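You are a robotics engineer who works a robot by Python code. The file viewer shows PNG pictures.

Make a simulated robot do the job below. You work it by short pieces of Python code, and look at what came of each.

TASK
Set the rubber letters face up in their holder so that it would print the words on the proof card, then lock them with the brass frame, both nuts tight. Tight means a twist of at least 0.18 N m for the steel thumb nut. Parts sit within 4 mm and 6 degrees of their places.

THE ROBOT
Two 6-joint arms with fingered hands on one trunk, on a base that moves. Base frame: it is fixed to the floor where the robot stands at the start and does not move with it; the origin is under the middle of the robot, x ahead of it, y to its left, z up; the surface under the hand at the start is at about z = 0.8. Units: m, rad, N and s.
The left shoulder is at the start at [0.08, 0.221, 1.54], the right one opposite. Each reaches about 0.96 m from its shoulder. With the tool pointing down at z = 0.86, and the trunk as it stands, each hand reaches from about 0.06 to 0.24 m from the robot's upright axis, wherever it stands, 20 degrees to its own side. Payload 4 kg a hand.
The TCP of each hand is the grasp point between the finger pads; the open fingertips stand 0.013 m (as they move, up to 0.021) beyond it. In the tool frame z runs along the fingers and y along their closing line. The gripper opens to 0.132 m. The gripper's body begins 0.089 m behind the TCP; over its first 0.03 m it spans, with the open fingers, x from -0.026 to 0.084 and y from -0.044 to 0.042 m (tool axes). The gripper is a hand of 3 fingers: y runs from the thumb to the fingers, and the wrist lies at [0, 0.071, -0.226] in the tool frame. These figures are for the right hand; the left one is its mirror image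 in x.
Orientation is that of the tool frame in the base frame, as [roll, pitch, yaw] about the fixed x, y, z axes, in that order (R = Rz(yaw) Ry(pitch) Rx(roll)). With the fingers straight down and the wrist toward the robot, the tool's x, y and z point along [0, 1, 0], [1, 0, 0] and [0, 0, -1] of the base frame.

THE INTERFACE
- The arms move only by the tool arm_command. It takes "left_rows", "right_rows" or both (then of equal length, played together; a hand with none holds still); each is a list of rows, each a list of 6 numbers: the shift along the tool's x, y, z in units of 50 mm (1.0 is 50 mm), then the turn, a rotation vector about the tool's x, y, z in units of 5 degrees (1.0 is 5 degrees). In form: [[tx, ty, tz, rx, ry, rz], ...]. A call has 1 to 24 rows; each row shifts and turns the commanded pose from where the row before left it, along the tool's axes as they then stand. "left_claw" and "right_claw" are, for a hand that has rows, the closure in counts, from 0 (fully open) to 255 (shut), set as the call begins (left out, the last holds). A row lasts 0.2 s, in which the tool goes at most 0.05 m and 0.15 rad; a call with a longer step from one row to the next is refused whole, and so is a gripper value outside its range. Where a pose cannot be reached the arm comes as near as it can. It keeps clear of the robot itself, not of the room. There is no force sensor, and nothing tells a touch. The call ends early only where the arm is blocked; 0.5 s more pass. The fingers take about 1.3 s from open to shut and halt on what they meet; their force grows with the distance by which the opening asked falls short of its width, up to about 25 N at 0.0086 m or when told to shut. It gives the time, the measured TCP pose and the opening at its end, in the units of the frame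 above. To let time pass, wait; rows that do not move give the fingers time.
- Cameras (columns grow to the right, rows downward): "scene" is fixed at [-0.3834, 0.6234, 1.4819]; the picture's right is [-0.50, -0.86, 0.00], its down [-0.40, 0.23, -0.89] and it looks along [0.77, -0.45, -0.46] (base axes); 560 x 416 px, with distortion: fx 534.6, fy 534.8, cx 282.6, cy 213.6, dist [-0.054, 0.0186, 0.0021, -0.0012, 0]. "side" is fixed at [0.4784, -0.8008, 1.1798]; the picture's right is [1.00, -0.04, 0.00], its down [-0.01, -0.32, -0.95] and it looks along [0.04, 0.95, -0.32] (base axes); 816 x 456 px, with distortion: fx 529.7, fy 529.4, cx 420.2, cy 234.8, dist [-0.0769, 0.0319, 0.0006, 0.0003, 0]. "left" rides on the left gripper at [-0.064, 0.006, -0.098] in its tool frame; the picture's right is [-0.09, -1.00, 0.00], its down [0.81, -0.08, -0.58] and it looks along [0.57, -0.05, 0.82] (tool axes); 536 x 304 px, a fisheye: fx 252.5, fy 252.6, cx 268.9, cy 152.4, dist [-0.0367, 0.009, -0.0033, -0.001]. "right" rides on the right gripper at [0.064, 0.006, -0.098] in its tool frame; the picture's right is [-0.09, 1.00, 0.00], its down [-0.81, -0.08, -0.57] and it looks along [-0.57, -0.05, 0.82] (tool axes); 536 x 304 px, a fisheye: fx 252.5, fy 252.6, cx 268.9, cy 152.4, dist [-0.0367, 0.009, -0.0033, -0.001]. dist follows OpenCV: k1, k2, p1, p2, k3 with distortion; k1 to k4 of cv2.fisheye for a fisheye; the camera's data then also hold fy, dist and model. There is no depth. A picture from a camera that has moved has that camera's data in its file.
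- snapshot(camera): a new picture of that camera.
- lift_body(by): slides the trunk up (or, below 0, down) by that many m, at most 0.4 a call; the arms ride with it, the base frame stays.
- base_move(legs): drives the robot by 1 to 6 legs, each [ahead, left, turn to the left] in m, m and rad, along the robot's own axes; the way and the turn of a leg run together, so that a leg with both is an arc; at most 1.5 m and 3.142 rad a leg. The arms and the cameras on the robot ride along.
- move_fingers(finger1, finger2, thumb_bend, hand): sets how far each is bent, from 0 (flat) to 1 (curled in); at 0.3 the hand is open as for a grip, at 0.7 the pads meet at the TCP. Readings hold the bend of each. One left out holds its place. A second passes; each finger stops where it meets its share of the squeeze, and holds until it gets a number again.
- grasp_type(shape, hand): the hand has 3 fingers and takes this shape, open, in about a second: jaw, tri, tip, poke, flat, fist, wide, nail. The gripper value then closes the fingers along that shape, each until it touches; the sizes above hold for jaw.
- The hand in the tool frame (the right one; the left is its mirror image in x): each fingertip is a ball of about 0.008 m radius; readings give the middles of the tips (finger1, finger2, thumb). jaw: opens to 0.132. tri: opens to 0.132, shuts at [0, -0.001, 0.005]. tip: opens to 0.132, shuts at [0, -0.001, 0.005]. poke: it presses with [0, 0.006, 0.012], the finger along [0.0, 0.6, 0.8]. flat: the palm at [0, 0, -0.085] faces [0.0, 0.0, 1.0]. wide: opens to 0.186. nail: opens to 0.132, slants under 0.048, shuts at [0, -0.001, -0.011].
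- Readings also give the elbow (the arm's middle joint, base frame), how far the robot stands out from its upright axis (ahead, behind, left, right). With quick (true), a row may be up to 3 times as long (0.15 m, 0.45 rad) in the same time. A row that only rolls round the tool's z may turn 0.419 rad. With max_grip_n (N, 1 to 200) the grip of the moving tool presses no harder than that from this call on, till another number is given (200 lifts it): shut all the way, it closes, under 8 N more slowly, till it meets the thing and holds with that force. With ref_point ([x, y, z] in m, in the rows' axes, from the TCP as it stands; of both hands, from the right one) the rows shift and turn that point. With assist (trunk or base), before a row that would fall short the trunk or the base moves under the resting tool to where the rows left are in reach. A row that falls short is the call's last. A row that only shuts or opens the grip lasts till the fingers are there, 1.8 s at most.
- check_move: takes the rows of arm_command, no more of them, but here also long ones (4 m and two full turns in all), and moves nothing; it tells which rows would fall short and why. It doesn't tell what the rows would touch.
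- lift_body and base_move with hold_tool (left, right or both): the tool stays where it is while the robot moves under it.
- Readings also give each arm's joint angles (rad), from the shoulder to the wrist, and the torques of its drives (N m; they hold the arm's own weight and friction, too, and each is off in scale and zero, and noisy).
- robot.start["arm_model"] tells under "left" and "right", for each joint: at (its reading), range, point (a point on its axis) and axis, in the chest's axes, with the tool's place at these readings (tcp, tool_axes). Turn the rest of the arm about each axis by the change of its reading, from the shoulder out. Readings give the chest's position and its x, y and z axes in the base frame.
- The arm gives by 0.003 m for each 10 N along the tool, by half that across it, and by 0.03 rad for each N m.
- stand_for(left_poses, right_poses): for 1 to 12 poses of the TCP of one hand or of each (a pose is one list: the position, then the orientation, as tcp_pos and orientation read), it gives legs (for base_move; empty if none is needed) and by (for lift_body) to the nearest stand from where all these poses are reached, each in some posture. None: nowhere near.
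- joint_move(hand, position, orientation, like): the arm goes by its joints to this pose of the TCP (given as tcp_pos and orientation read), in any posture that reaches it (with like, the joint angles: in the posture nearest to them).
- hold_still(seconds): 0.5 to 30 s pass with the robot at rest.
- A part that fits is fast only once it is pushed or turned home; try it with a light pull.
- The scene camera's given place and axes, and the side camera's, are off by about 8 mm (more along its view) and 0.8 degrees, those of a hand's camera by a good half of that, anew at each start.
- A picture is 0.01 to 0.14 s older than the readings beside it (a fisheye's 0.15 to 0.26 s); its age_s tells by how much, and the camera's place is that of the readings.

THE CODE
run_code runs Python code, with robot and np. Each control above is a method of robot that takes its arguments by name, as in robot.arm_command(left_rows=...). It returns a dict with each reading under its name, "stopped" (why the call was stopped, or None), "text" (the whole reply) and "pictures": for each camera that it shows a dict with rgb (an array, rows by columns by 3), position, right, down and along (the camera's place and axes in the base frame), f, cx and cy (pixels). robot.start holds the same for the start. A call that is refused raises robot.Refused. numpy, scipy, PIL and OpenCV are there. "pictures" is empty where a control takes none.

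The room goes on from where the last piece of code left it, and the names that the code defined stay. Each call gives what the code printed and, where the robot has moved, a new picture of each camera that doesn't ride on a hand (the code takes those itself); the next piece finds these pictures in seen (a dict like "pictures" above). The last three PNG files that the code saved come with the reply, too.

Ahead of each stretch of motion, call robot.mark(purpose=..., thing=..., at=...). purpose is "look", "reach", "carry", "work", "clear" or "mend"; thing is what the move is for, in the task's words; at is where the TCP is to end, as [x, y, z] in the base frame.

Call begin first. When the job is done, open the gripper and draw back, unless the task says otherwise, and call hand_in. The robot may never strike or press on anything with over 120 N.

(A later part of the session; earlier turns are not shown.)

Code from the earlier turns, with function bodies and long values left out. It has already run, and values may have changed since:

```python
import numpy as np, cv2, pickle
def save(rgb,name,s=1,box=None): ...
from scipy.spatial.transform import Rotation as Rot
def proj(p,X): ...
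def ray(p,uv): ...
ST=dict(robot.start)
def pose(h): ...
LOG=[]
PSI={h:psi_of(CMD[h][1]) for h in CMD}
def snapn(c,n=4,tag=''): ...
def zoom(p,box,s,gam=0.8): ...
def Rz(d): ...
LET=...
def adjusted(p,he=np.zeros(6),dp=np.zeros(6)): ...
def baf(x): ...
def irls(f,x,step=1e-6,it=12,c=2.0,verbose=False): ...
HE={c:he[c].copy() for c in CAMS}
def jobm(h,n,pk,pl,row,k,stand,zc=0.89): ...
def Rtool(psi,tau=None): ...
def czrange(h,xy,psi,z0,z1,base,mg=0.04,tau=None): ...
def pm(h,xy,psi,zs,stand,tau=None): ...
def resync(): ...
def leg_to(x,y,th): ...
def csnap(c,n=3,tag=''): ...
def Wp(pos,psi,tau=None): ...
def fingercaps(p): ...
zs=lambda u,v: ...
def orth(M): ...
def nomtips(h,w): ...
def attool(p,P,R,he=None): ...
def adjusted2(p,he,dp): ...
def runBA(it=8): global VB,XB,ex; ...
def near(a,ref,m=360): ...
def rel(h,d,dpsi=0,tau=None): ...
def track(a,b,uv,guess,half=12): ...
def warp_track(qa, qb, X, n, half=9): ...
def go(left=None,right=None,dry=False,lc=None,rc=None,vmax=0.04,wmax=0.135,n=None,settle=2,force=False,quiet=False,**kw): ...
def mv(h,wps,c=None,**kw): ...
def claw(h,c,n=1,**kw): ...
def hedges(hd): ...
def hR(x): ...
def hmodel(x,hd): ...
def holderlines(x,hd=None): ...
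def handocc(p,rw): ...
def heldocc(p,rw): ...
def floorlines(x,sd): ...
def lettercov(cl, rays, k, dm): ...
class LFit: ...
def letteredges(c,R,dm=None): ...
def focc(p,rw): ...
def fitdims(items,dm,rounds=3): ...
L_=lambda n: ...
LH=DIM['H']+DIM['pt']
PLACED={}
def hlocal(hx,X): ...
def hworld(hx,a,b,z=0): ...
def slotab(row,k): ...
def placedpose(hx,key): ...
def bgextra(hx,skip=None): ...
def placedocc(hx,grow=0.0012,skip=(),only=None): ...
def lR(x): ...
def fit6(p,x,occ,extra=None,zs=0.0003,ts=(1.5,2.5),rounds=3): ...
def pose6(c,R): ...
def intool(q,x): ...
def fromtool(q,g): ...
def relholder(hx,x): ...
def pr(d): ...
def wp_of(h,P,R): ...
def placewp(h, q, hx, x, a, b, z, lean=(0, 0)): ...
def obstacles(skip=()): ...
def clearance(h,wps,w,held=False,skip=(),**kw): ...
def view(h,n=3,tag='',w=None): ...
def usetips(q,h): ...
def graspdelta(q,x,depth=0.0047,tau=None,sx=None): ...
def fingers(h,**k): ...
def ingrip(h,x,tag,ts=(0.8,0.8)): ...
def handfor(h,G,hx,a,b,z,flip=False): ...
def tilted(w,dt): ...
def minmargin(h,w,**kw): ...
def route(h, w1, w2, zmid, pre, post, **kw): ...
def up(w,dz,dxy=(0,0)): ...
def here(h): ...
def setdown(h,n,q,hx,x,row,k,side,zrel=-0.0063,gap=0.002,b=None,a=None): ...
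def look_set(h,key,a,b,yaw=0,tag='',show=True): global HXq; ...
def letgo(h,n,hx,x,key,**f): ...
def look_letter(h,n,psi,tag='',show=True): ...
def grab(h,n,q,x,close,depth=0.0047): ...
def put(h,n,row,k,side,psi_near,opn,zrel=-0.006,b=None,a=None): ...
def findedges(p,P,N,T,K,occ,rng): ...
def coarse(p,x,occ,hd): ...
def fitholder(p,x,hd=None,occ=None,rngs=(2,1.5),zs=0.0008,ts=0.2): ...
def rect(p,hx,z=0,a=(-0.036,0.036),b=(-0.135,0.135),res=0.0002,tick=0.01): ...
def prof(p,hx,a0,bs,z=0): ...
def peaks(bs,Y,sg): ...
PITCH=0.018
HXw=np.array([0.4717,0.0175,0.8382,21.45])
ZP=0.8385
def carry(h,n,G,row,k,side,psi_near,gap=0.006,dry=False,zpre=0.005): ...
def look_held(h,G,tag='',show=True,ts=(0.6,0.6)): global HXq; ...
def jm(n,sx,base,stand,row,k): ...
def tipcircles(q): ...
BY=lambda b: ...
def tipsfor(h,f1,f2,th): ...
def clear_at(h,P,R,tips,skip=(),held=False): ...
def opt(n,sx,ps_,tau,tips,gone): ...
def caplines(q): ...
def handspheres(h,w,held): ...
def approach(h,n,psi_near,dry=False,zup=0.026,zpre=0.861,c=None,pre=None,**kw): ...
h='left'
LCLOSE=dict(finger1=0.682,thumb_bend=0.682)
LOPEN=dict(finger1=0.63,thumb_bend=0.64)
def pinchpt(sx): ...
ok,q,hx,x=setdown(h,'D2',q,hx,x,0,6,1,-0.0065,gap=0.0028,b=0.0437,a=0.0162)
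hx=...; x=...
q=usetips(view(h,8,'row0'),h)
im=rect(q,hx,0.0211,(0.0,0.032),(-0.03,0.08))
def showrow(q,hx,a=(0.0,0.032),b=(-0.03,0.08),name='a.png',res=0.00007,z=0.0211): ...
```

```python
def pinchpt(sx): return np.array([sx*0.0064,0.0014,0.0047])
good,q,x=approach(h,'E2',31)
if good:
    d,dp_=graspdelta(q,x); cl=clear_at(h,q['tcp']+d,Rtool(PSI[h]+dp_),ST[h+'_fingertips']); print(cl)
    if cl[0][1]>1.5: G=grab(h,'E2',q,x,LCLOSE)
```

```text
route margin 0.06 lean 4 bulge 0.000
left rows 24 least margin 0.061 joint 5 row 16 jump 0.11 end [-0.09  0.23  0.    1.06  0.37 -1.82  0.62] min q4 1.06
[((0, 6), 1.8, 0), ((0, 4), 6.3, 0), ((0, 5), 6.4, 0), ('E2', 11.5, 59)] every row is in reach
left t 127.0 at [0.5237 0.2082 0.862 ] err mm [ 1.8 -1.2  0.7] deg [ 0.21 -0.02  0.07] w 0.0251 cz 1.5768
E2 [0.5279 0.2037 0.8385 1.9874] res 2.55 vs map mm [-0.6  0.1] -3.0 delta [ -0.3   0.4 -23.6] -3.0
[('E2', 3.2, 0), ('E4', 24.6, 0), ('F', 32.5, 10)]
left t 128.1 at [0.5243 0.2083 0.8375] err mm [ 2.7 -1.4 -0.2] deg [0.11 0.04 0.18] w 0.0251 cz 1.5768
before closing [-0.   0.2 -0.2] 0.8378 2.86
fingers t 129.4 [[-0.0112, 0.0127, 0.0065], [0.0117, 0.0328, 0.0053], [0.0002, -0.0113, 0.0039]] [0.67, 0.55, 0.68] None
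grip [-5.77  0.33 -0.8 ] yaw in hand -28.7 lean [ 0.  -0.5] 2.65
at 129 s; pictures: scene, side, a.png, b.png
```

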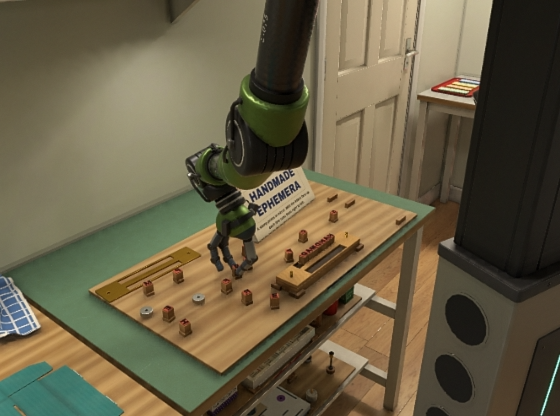

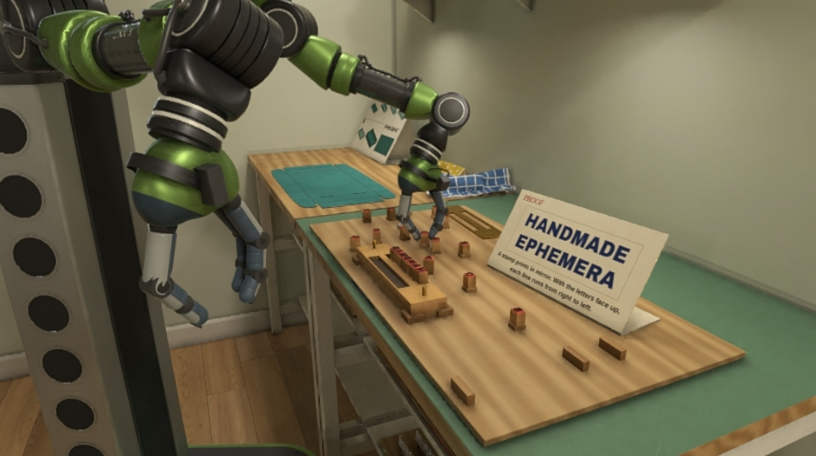

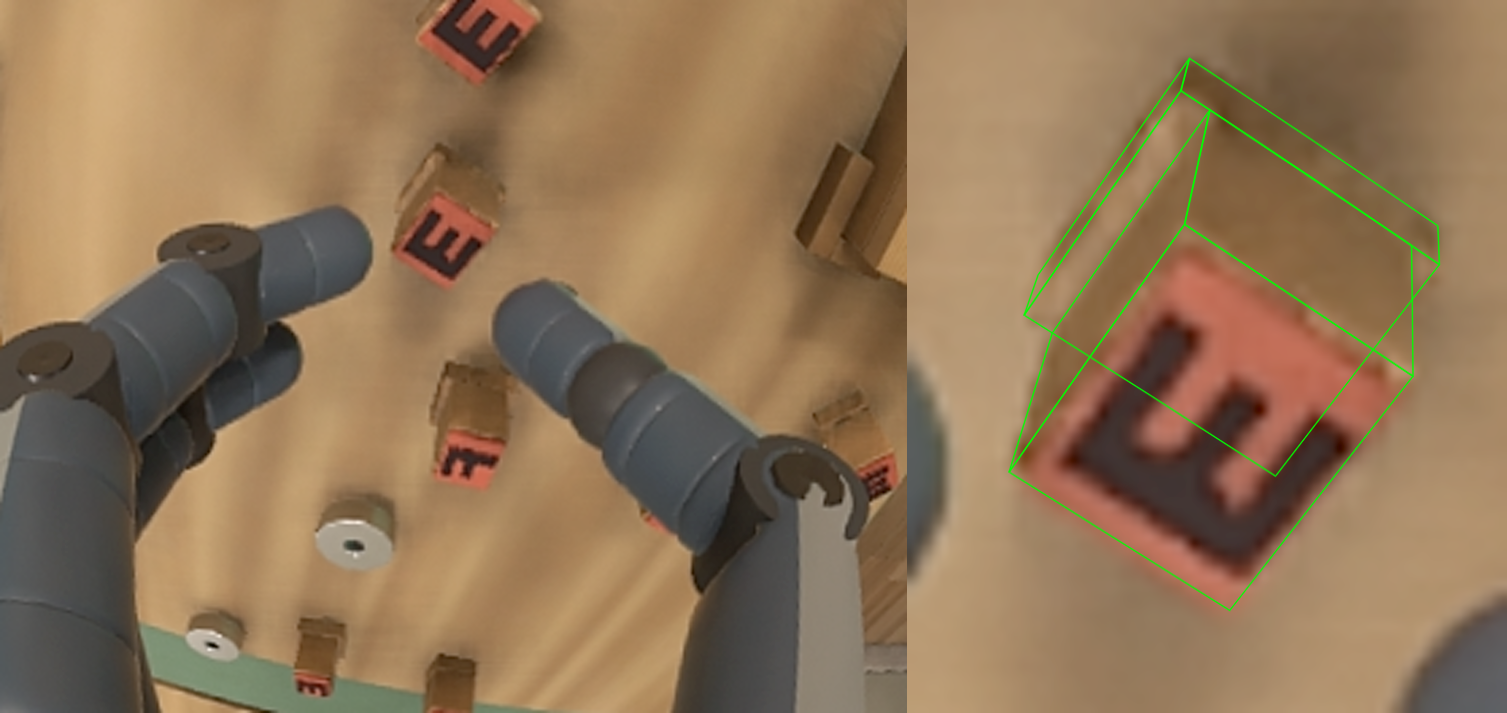

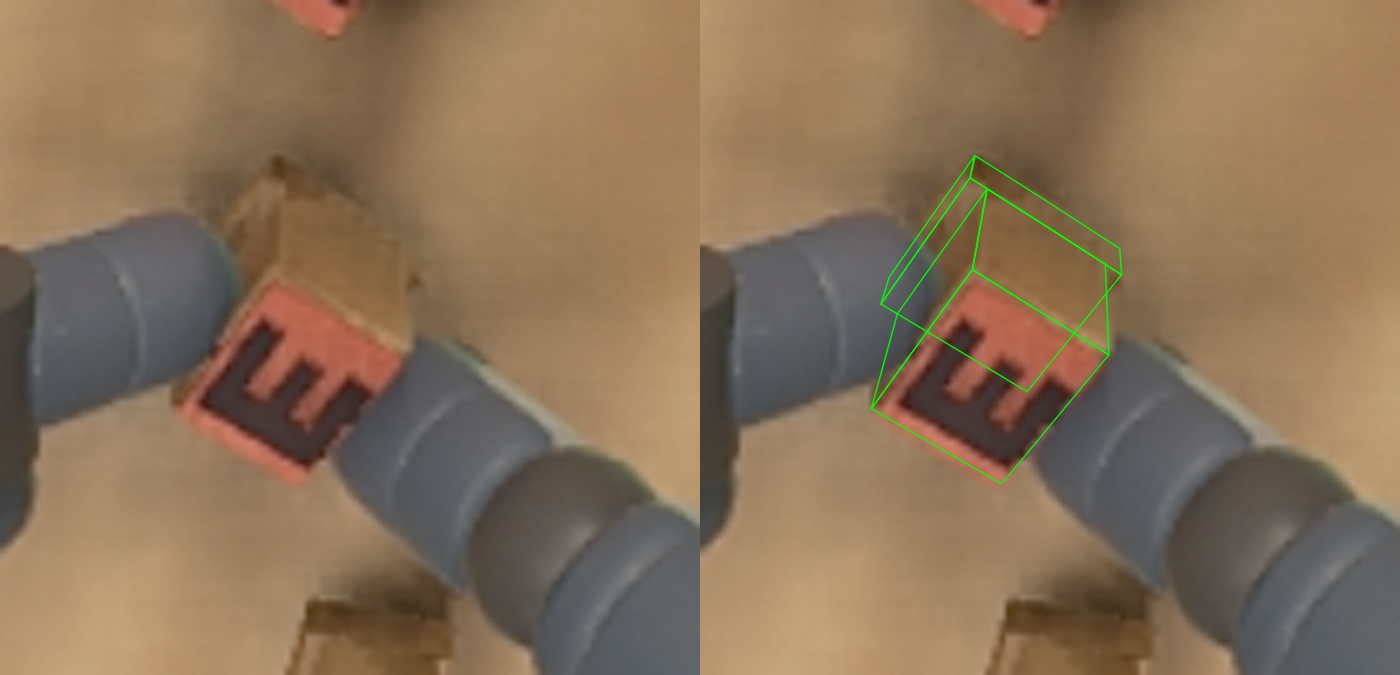

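```python
w=carry(h,'E2',G,0,7,1,-132.6,gap=0.0035,zpre=0.004)
if 'E2' not in LET:
    q,hx,x=look_held(h,G,'placeE2'); print((intool(q,x)[0]*1000).round(2))
```

```text
route margin 0.09 lean 12 bulge 0.000
left rows 24 least margin 0.089 joint 5 row 5 jump 0.12 end [-0.69  0.03  0.    1.34 -0.66 -1.4  -1.45] min q4 1.06
[('holder', 4.2, 59), ((0, 6), 7.6, 59), ((0, 5), 8.1, 59), ((0, 4), 17.4, 59)] every row is in reach
left t 135.4 at [0.4653 0.0816 0.8689] err mm [ 0.9 -1.6 -0.7] deg [-0.1   0.05  0.03] w 0.0127 cz 1.5761
holder [ 0.4711  0.017   0.8378 21.4377 -0.0698 -0.0002] 49 0.13
pred {'top': [15.97, 66.95, 32.29], 'foot': [15.95, 66.96, 4.19], 'yaw': 0.0, 'lean': [0.0, -0.0]}
fit  {'top': [14.63, 66.65, 32.35], 'foot': [14.77, 66.4, 4.25], 'yaw': -0.6, 'lean': [-0.3, 0.5]} 2.8
[-6.16  1.64 -0.8 ]
at 135 s; pictures: scene, side, a.png
```

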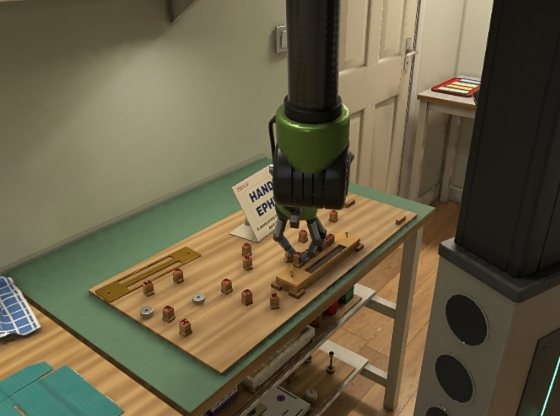

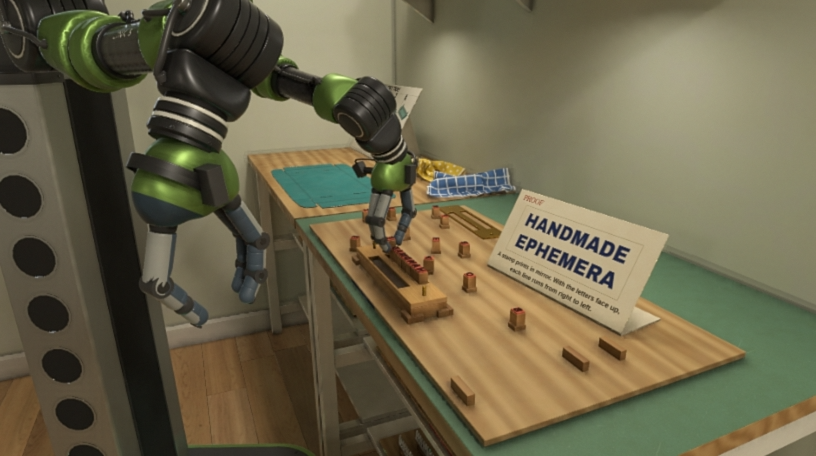

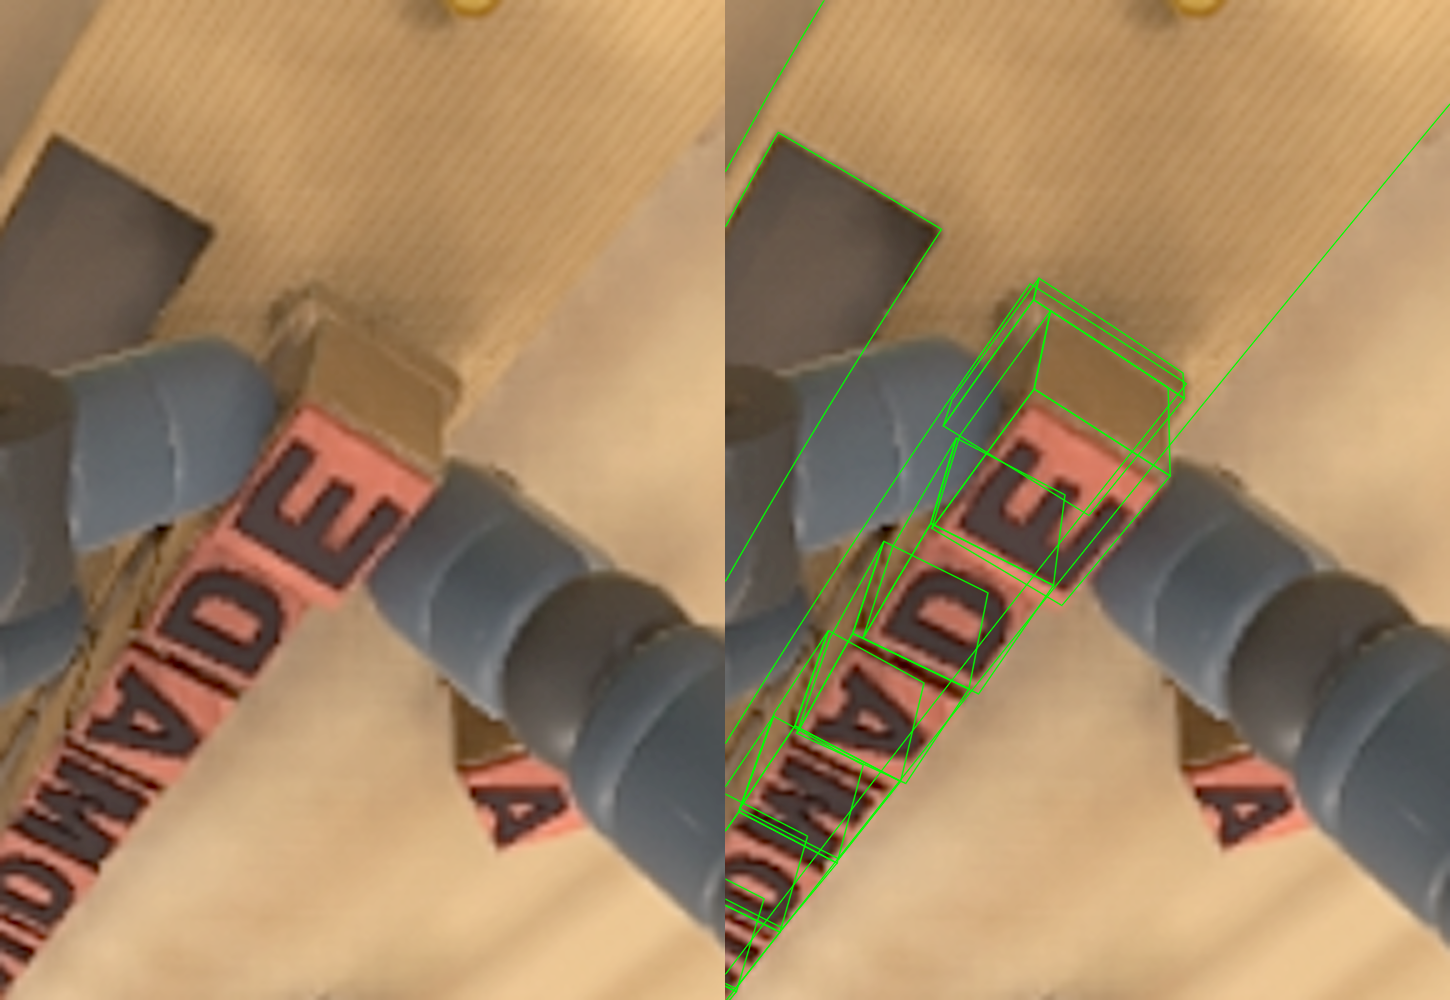

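```python
def setdown(h,n,q,hx,x,row,k,side,zrel=-0.0063,gap=0.002,b=None,a=None,z1=0.0016,nr=5,yaw=0):
    a_,b_=slotab(row,k); a=a_ if a is None else a
    if b is None:
        b=b_; nb=PLACED.get((row,k-side))
        if nb is not None: b=side*max(side*b,side*nb[1]+0.0175)
    w=[placewp(h,q,hx,x,a,b+side*gap,z1),placewp(h,q,hx,x,a,b+side*gap*0.8,max(-0.002,zrel+0.001)),placewp(h,q,hx,x,a,b,zrel)]
    robot.mark(purpose='carry',thing='rubber letter %s into the slot'%n[0],at=w[-1][0].round(4).tolist())
    mv(h,w,n=nr,settle=3)
    q1,hx1,x1=look_held(h,intool(q,x),'in'+n); d=relholder(hx1,x1)
    ok=abs(d['foot'][0]-a)<0.0012 and abs(d['foot'][1]-b)<0.0012 and abs(d['foot'][2]-zrel)<0.0015 and np.abs(d['lean']).max()<2.5
    print('target',round(a*1000,1),round(b*1000,1),'OK' if ok else 'CHECK'); return ok,q1,hx1,x1
ok,q,hx,x=setdown(h,'E2',q,hx,x,0,7,1,-0.0060,gap=0.0006,b=0.0620,a=0.0160,z1=0.0022,nr=6)
if ok:
    q,hx,x=letgo(h,'E2',hx,x,(0,7),**LOPEN); _=showrow(q,hx,name='c.png')
```

```text
left t 137.3 at [0.469  0.0786 0.8591] err mm [ 1.6 -0.8 -0.2] deg [-0.23  0.06 -0.21] w 0.0127 cz 1.5761
holder [ 0.4714  0.0171  0.838  21.4367 -0.0277  0.0046] 36 0.07
pred {'top': [15.74, 62.39, 21.9], 'foot': [15.73, 62.34, -6.2], 'yaw': -0.1, 'lean': [0.0, 0.1]}
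fit  {'top': [15.93, 62.34, 22.0], 'foot': [16.25, 61.88, -6.09], 'yaw': 0.9, 'lean': [-0.6, 0.9]} 2.77
target 16.0 62.0 OK
fingers t 138.2 [[-0.0117, 0.0196, 0.0045], [0.0117, 0.0328, 0.0053], [-0.0001, -0.0194, 0.0041]] [0.63, 0.55, 0.63] None
set (0, 7) {'top': [17.04, 60.85, 19.32], 'foot': [17.2, 60.78, -8.78], 'yaw': 2.6, 'lean': [-0.3, 0.2]} 3.13
at 138 s; pictures: scene, side, a.png, b.png, c.png
```

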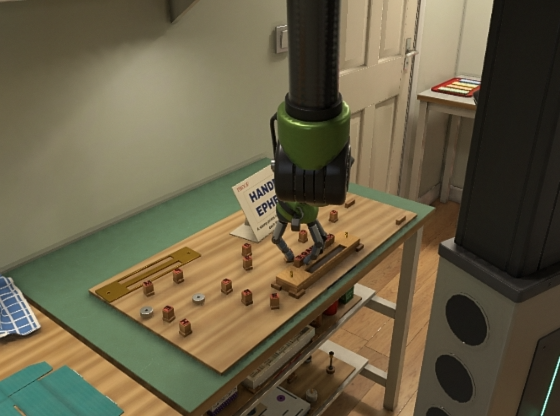

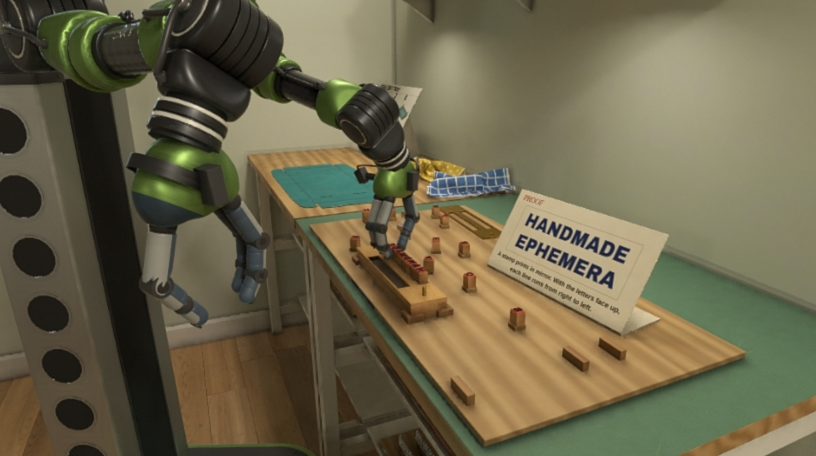

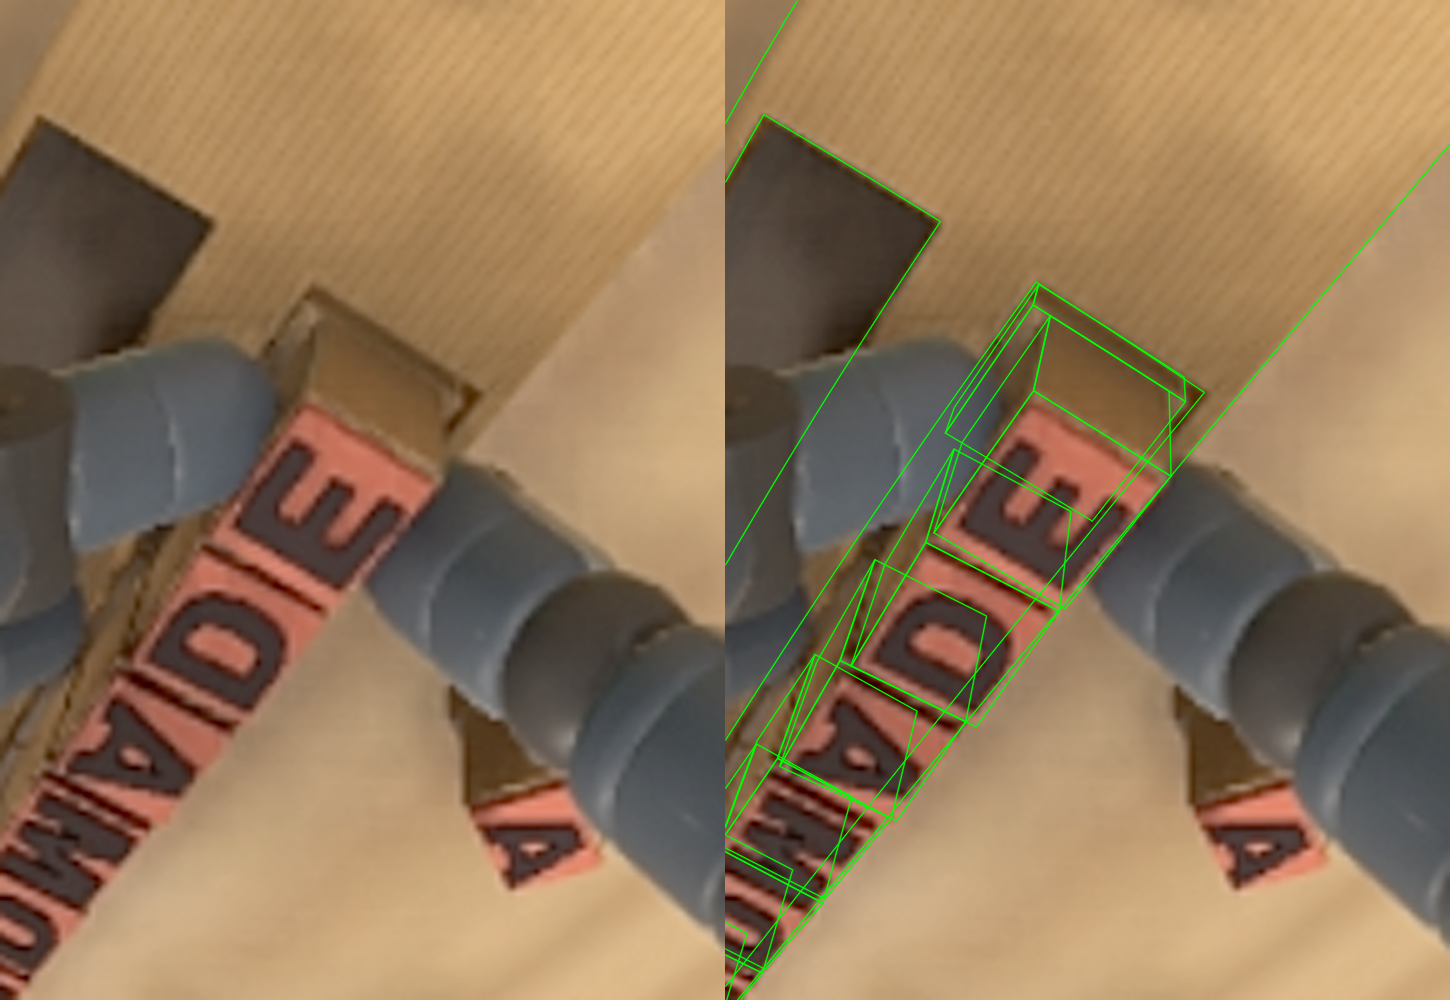

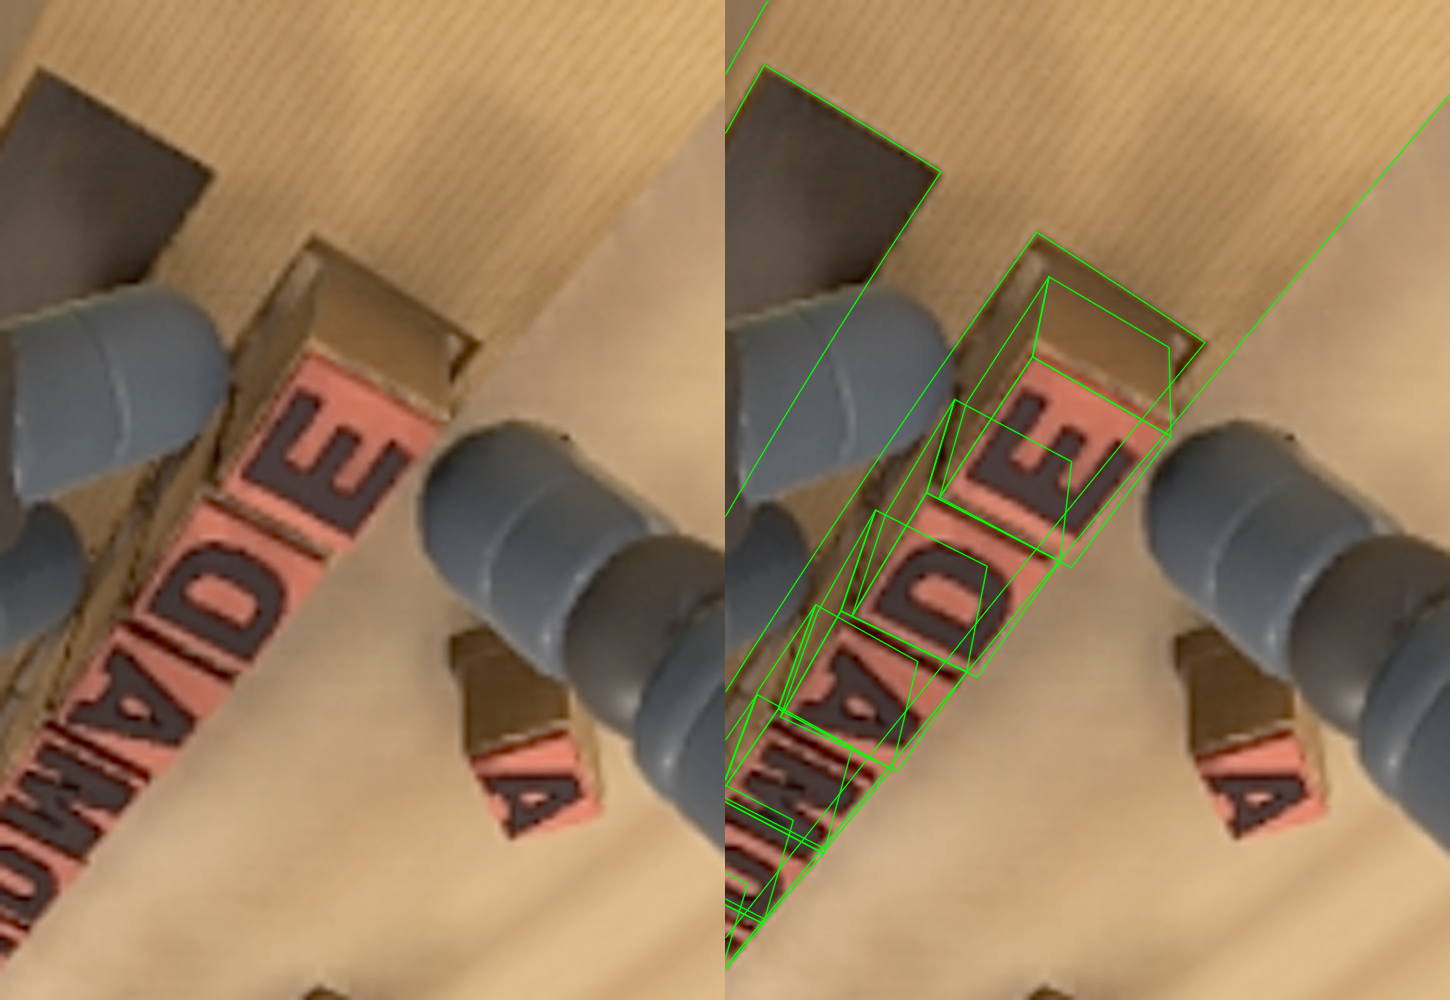

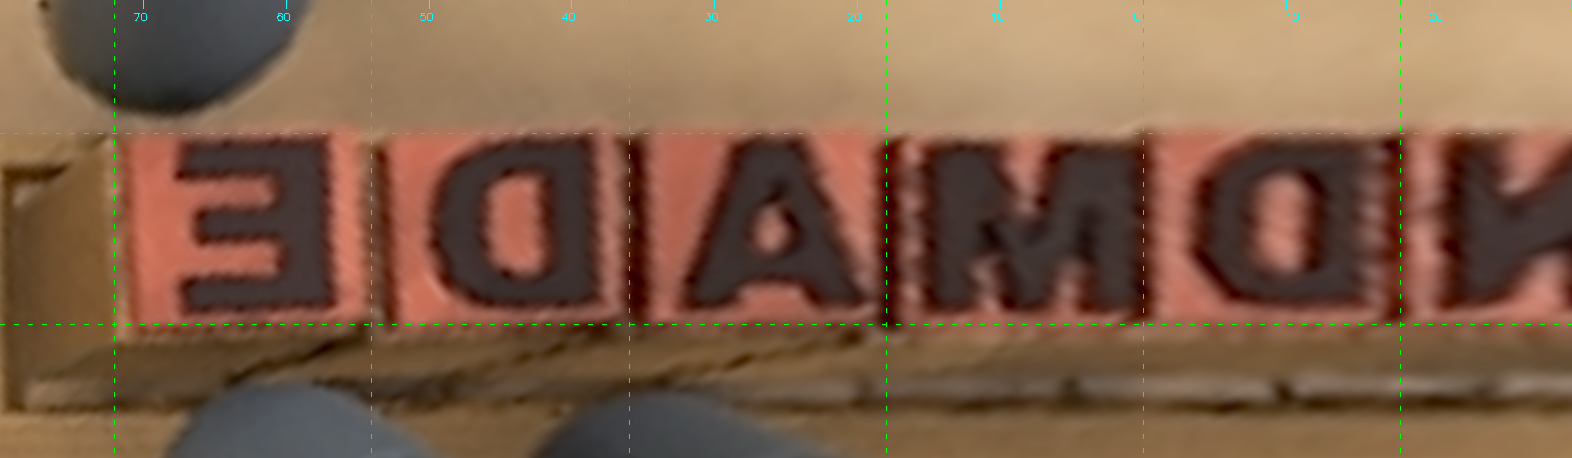

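```python
PLACED[(0,7)]=(0.0162,0.062,1.5); PLACED[(0,6)]=(0.0162,0.0443,2.5); PLACED[(0,5)]=(0.0163,0.0263,1.5)
pp=[p for p in LOG if p['tag']=='inE2'][-1]['view']
save(zoom(pp,(100,60,400,260),5,0.55),'a.png')
pr_=adjusted(snapn('side',8),HE['side'])
save(zoom(pr_,(120,180,290,345),6,0.7),'b.png')
print(ST['right_bend'],ST['right_fingertips'],pose('right'))
```

```text
[0.55, 0.61, 0.6] [[0.0116, 0.0331, 0.0045], [-0.0114, 0.0234, 0.0052], [-0.0007, -0.0237, 0.0034]] (array([ 0.3063, -0.3434,  0.9605]), array([[-0.80944344,  0.58140404,  0.082284  ],
       [ 0.58719785,  0.80145676,  0.11342727],
       [-0.        ,  0.14012995, -0.99013312]]))
at 138 s; pictures: a.png, b.png
```

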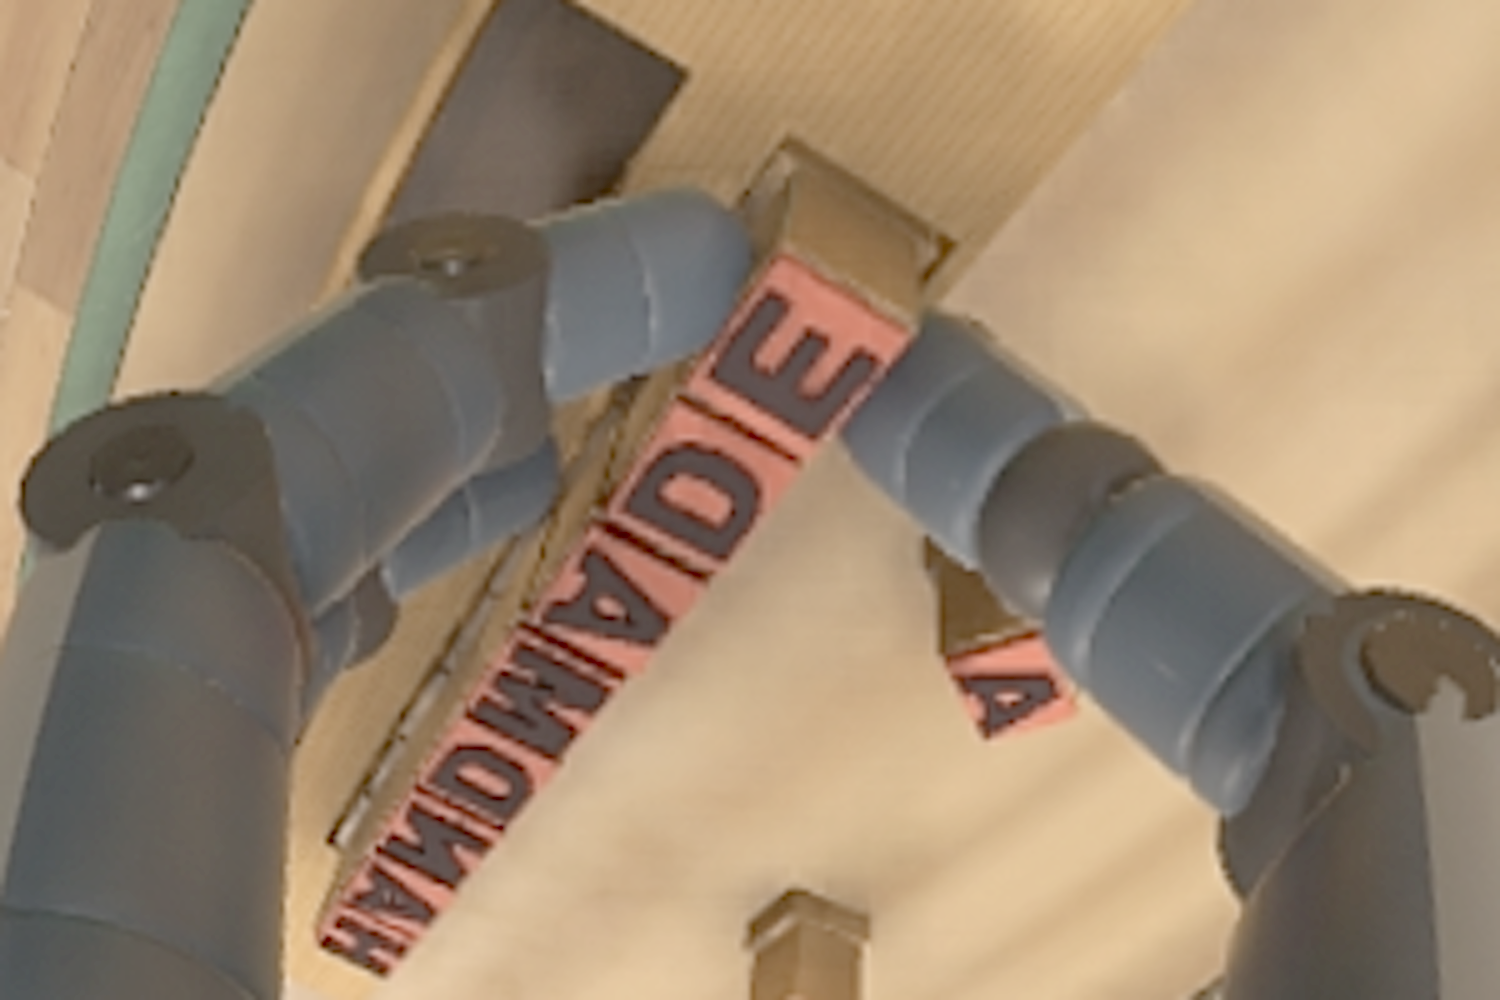

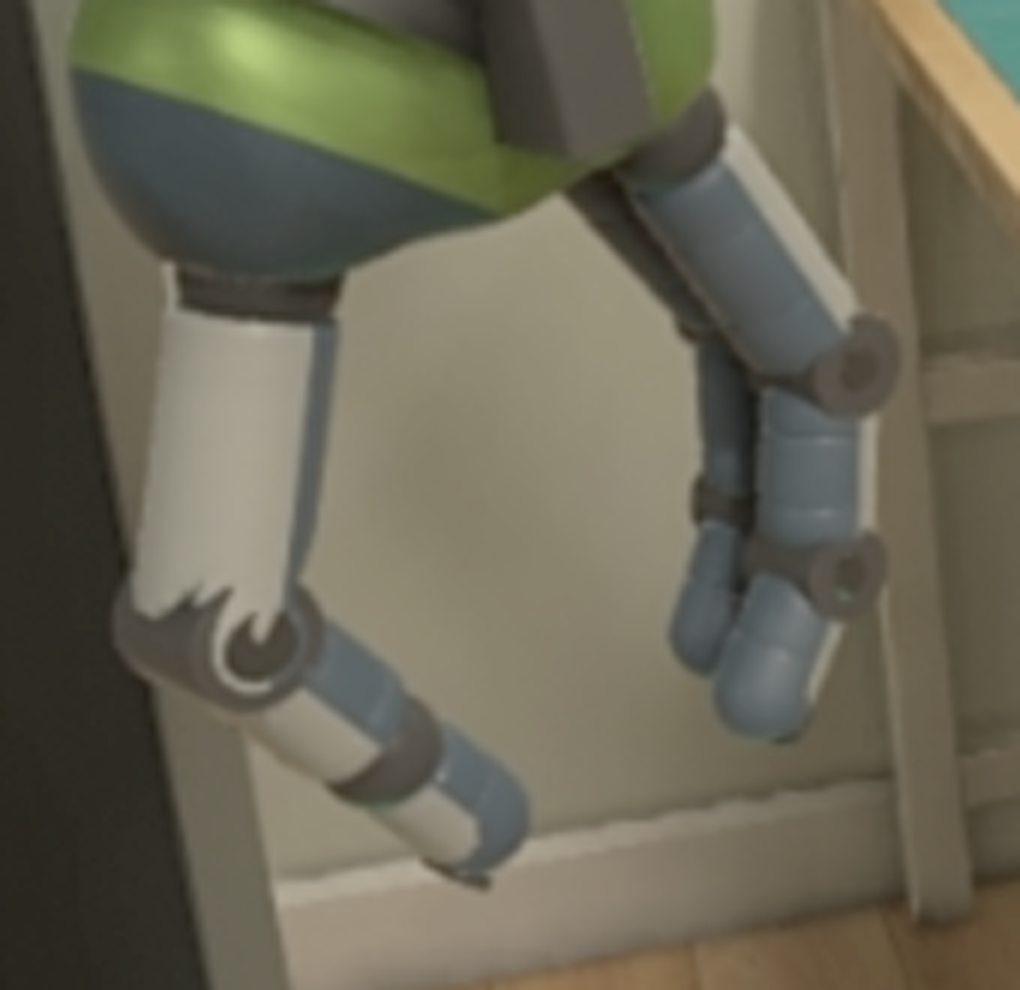

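```python
def onplane(p,uv,P,R,ax,val):
    d=R.T@ray(p,np.array(uv,float)); o=R.T@(p['position']-P); t=(val-o[ax])/d[ax]; return o+t*d
for xx in(-0.021,-0.022):
    print([ (onplane(pp,(u/5+100-.4,v/5+60-.4),pp['tcp'],pp['R'],0,xx)*1000).round(1) for u,v in[(452,255),(140,462)]])
P,R=pose('right')
print('right f1 .55',[(onplane(pr_,(u/6+120-.4,v/6+180-.4),P,R,0,xx)*1000).round(1) for u,v,xx in[(765,688,0.012),(848,577,0.0215),(857,368,0.0225)]])
print('right thumb',[(onplane(pr_,(u/6+120-.4,v/6+180-.4),P,R,0,xx)*1000).round(1) for u,v,xx in[(475,822,0),(388,750,0),(258,655,0.0125),(488,882,0),(422,860,0)]])
```

```text
[array([-21. ,  28.8, -13. ]), array([-21. ,  41.5, -42.1])]
[array([-22. ,  28.2, -15. ]), array([-22. ,  40.6, -43.4])]
right f1 .55 [array([12. , 38.3, 20.4]), array([21.5, 66.6, 15.9]), array([ 22.5,  79.2, -19.7])]
right thumb [array([  0. , -24.8,   5.6]), array([  0. , -34.4, -13. ]), array([ 12.5, -42.5, -30.5]), array([  0. , -25.7,  16.1]), array([  0. , -34.6,   6.5])]
at 138 s; pictures: none, as the robot has not moved
```

```python
def gapclear(P,R,y1=0.0140,y2=0.074,ang=49,r=0.0080,hx=None):
    hx=HXw if hx is None else hx
    out=[]
    for x,y,an in((-0.012,y1,ang),(0.012,y2,np.interp(y2,[0.014,0.033,0.074],[ang,ang-14,-8]))):
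        t=np.linspace(0,0.024,25); C=np.c_[np.full(25,x),y+t*np.sin(np.radians(an)),0.0052-t*np.cos(np.radians(an))]
        X=P+C@R.T; m=9
        for key in PLACED:
            c,Ro=placedpose(hx,key); L=(X-c)@Ro
            for lo,hi in(((-.00725,-.0086,-.028),(.00725,.0086,-.0023)),((-.0067,-.0078,-.0023),(.0067,.0078,0))):
                m=min(m,np.linalg.norm(np.maximum(np.maximum(np.array(lo)-L,L-np.array(hi)),0),axis=1).min()-r)
        out.append(round(m*1000,1))
    return out
def nomG(tau,depth=0.0047,yaw=-28.7):
    R=Rtool(0,tau); top=R@pinchpt(-1)+[0,0,depth+0.0005]
    return R.T@top,R.T@Rz(yaw)
def handlean(G,hx,a,b,z,lean=0):
    Rl=hR(hx)@Rot.from_rotvec([0,np.radians(lean),0]).as_matrix(); R=Rl@G[1].T
    return hworld(hx,a,b,z)+Rl[:,2]*LH-R@G[0],R
print(nomG(3)[0], intool(pp,fromtool(pp,G))[0])
for tau in(3,6,9):
  for lean in(0,-2,-4):
    print('tau',tau,'lean',lean,[(z,gapclear(*handlean(nomG(tau),HXw,-0.0163,0.009,z/1000,lean))) for z in(-2,-3,-4,-5)])
```

```text
[-0.0064      0.00167215 -0.00049287] [-0.00576899  0.00032943 -0.0008016 ]
tau 3 lean 0 [(-2, [np.float64(1.1), np.float64(7.8)]), (-3, [np.float64(0.4), np.float64(7.6)]), (-4, [np.float64(-0.2), np.float64(7.4)]), (-5, [np.float64(-0.9), np.float64(7.2)])]
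tau 3 lean -2 [(-2, [np.float64(2.3), np.float64(7.4)]), (-3, [np.float64(1.7), np.float64(7.1)]), (-4, [np.float64(1.0), np.float64(6.9)]), (-5, [np.float64(0.4), np.float64(6.7)])]
tau 3 lean -4 [(-2, [np.float64(3.5), np.float64(7.2)]), (-3, [np.float64(2.9), np.float64(6.8)]), (-4, [np.float64(2.3), np.float64(6.4)]), (-5, [np.float64(1.7), np.float64(6.1)])]
tau 6 lean 0 [(-2, [np.float64(2.0), np.float64(8.8)]), (-3, [np.float64(1.3), np.float64(8.4)]), (-4, [np.float64(0.7), np.float64(8.0)]), (-5, [np.float64(0.1), np.float64(7.8)])]
tau 6 lean -2 [(-2, [np.float64(3.2), np.float64(8.7)]), (-3, [np.float64(2.6), np.float64(8.2)]), (-4, [np.float64(2.0), np.float64(7.7)]), (-5, [np.float64(1.4), np.float64(7.3)])]
tau 6 lean -4 [(-2, [np.float64(4.4), np.float64(8.8)]), (-3, [np.float64(3.8), np.float64(8.2)]), (-4, [np.float64(3.2), np.float64(7.6)]), (-5, [np.float64(2.6), np.float64(7.1)])]
tau 9 lean 0 [(-2, [np.float64(2.8), np.float64(10.3)]), (-3, [np.float64(2.2), np.float64(9.7)]), (-4, [np.float64(1.6), np.float64(9.2)]), (-5, [np.float64(1.0), np.float64(8.7)])]
tau 9 lean -2 [(-2, [np.float64(4.0), np.float64(10.5)]), (-3, [np.float64(3.4), np.float64(9.9)]), (-4, [np.float64(2.8), np.float64(9.2)]), (-5, [np.float64(2.3), np.float64(8.6)])]
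tau 9 lean -4 [(-2, [np.float64(5.1), np.float64(11.0)]), (-3, [np.float64(4.6), np.float64(10.2)]), (-4, [np.float64(4.1), np.float64(9.5)]), (-5, [np.float64(3.5), np.float64(8.8)])]
at 138 s; pictures: none, as the robot has not moved
```

```python
TAU=6.0
good,q,x=approach(h,'A1',-73)
if good:
    d,dp_=graspdelta(q,x)
    for b2 in(0.55,0.45,0.37,0.3): print(b2,clear_at(h,q['tcp']+d,Rtool(PSI[h]+dp_),tipsfor(h,.63,b2,.635)))
```

```text
route margin 0.27 lean 0 bulge 0.000
left rows 10 least margin 0.279 joint 5 row 7 jump 0.11 end [-0.55  0.37  0.    0.86 -0.38 -1.69 -0.69] min q4 0.86
[((0, 7), 3.0, 0), ((0, 5), 5.2, 0), ((0, 6), 5.9, 0), ((0, 4), 9.9, 21)] every row is in reach
left t 140.9 at [0.5343 0.0707 0.8623] err mm [ 1.7 -1.6  1. ] deg [ 0.11 -0.15  0.02] w 0.0256 cz 1.5761
A1 [   0.5282    0.0677    0.8385 -100.8204] res 2.53 vs map mm [-0.5  0.2] -1.8 delta [ -0.4   0.3 -23.8] -1.8
0.55 [('A1', 3.3, 0), ('holder', 25.0, 2), ((0, 3), 27.6, 2)]
0.45 [('A1', 3.3, 0), ('holder', 25.0, 2), ((0, 3), 27.6, 2)]
0.37 [('A1', 3.3, 0), ('O', 18.9, 5), ('holder', 25.0, 2)]
0.3 [('A1', 3.3, 0), ('O', 9.4, 5), ('holder', 25.0, 2)]
at 141 s; pictures: scene, side, a.png
```

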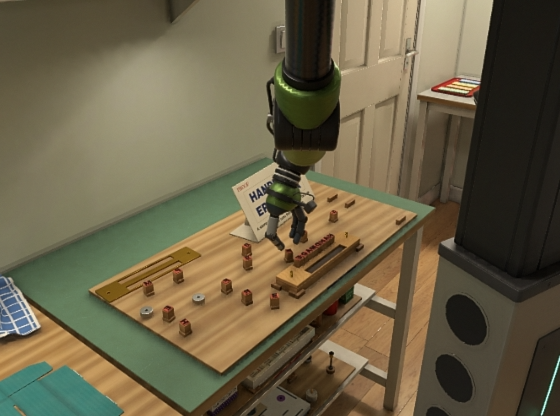

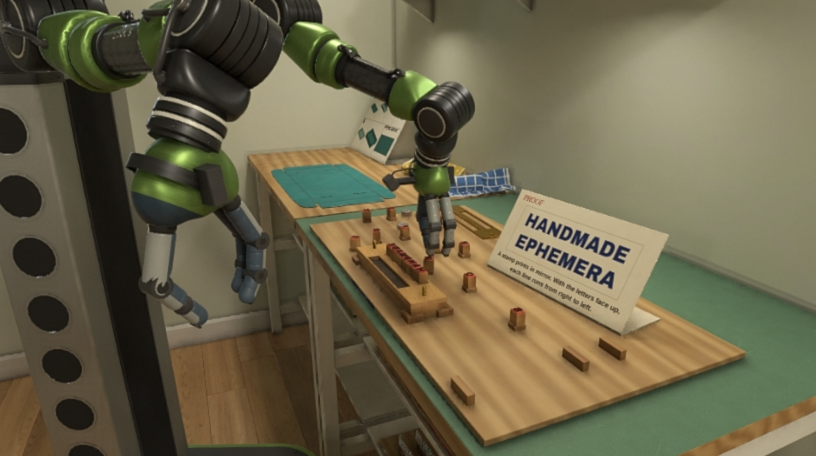

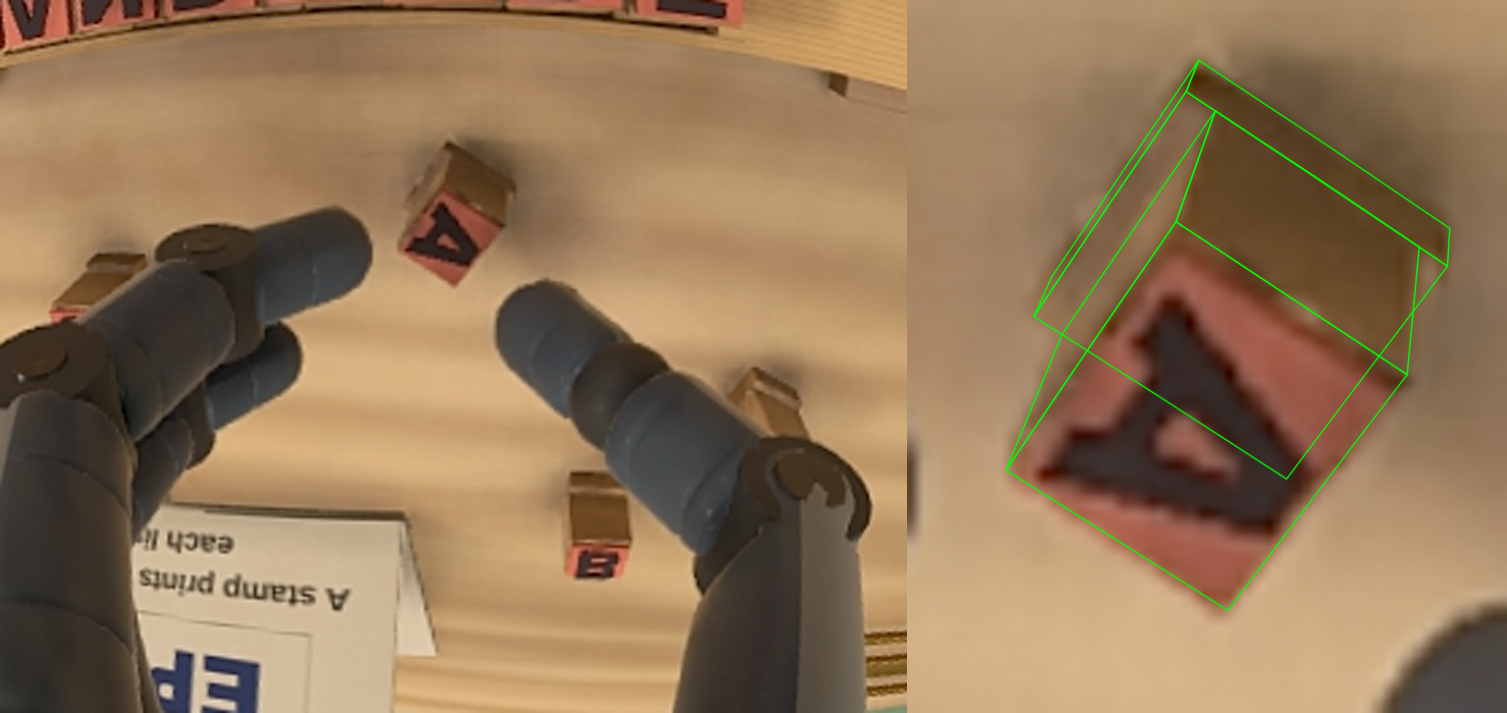

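```python
print([(onplane(pp,(u/5+100-.4,v/5+60-.4),pp['tcp'],pp['R'],0,xx)*1000).round(1) for u,v,xx in[(930,400,0),(1078,522,0),(1432,660,-0.0125)]], pp['tips'])
views=[p['view'] for p in LOG if p['cam']=='left' and 'view' in p]
print(len(views),[v['tag'] for v in views])
def glyph(v,c,updeg,s=0.013,res=0.00012):
    A,B=np.meshgrid(np.arange(s,-s,-res),np.arange(s,-s,-res),indexing='ij')
    X=np.stack([A,B,0*A],-1)@Rz(updeg).T+np.r_[c[:2],ZP]; uv=proj(v,X).astype(np.float32)
    return cv2.remap(v['rgb'],uv[...,0],uv[...,1],cv2.INTER_CUBIC)
def bestviews(n,k=2):
    c=np.r_[LET[n][:2],ZP]; out=[]
    for v in views:
        d=c-v['position']; L=np.linalg.norm(d); uv=proj(v,c)
        if d@v['along']<0.3*L or not(15<uv[0]<520 and 12<uv[1]<292): continue
        g=glyph(v,c,LET[n][2],0.007,0.0005).astype(float); red=((g[...,0]>1.35*g[...,1])&(g[...,2]>0.68*g[...,1])&(g[...,0]>110)).mean()
        if red>0.2: out.append((abs(d[2])/L**2,v))
    out.sort(key=lambda t:-t[0]); return [v for s,v in out[:k]]
rowsI=[]
names=['A1','R','E1','E3','E4','M2','H2','P','F','X2']
for j in range(2):
    ims=[]
    for n in names:
        vs=bestviews(n); im=np.ascontiguousarray(glyph(vs[min(j,len(vs)-1)],LET[n],LET[n][2],res=0.00016)) if vs else np.zeros((163,163,3),np.uint8)
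        cv2.putText(im,n,(3,14),0,0.5,(0,255,0),1); ims.append(im)
    rowsI.append(np.hstack(ims))
save(np.vstack(rowsI),'a.png')
```

```text
[array([  0. , -11.5,   4.9]), array([  0. , -23.3, -12.8]), array([-12.5, -41.3, -42.2])] [[-0.012   0.0133  0.0052]
 [ 0.012   0.0328  0.0052]
 [ 0.     -0.0107  0.0042]]
23 ['park', 'look', 'preA2', 'atA2', 'gripA2', 'placeA2', 'inA2', 'inA2b', 'setA2', 'preD2', 'atD2', 'gripD2', 'placeD2', 'inD2', 'setD2', 'row0', 'preE2', 'atE2', 'gripE2', 'placeE2', 'inE2', 'setE2', 'preA1']
at 141 s; pictures: a.png
```

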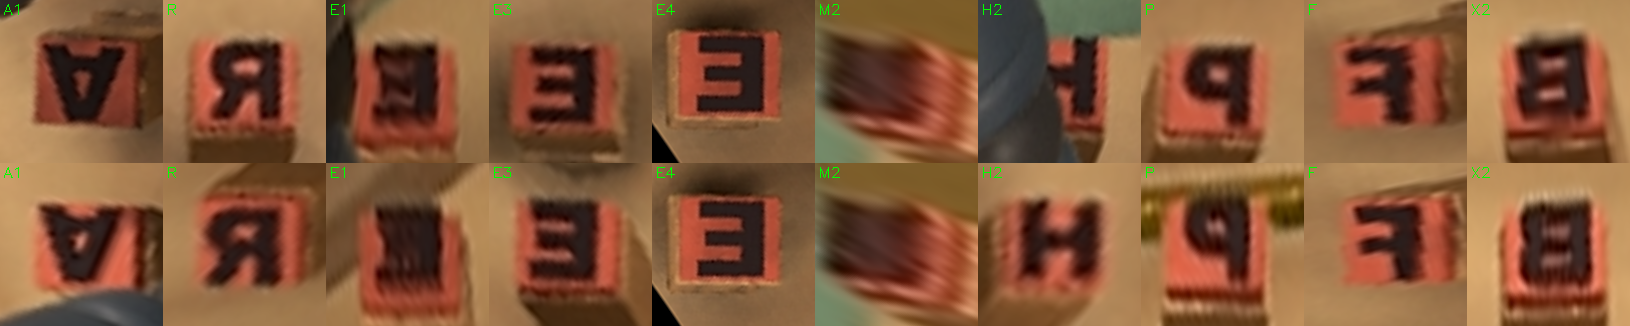

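```python
allv=[p['view'] if 'view' in p else attool(p,p['tcp'],p['R']) for p in LOG if p['cam'] in('left','right') and 'tcp' in p]
views_=views; views=allv
ims=[]
for n in('E1','M2'):
    vs=bestviews(n,6); row=[np.ascontiguousarray(glyph(v,LET[n],LET[n][2],res=0.0001)) for v in vs]
    for im,v in zip(row,vs): cv2.putText(im,n+' '+v['tag'],(3,14),0,0.5,(0,255,0),1)
    row+=[np.zeros_like(row[0])]*(6-len(row)); ims.append(np.hstack(row))
save(np.vstack(ims),'a.png')
```

```text
at 141 s; pictures: a.png
```

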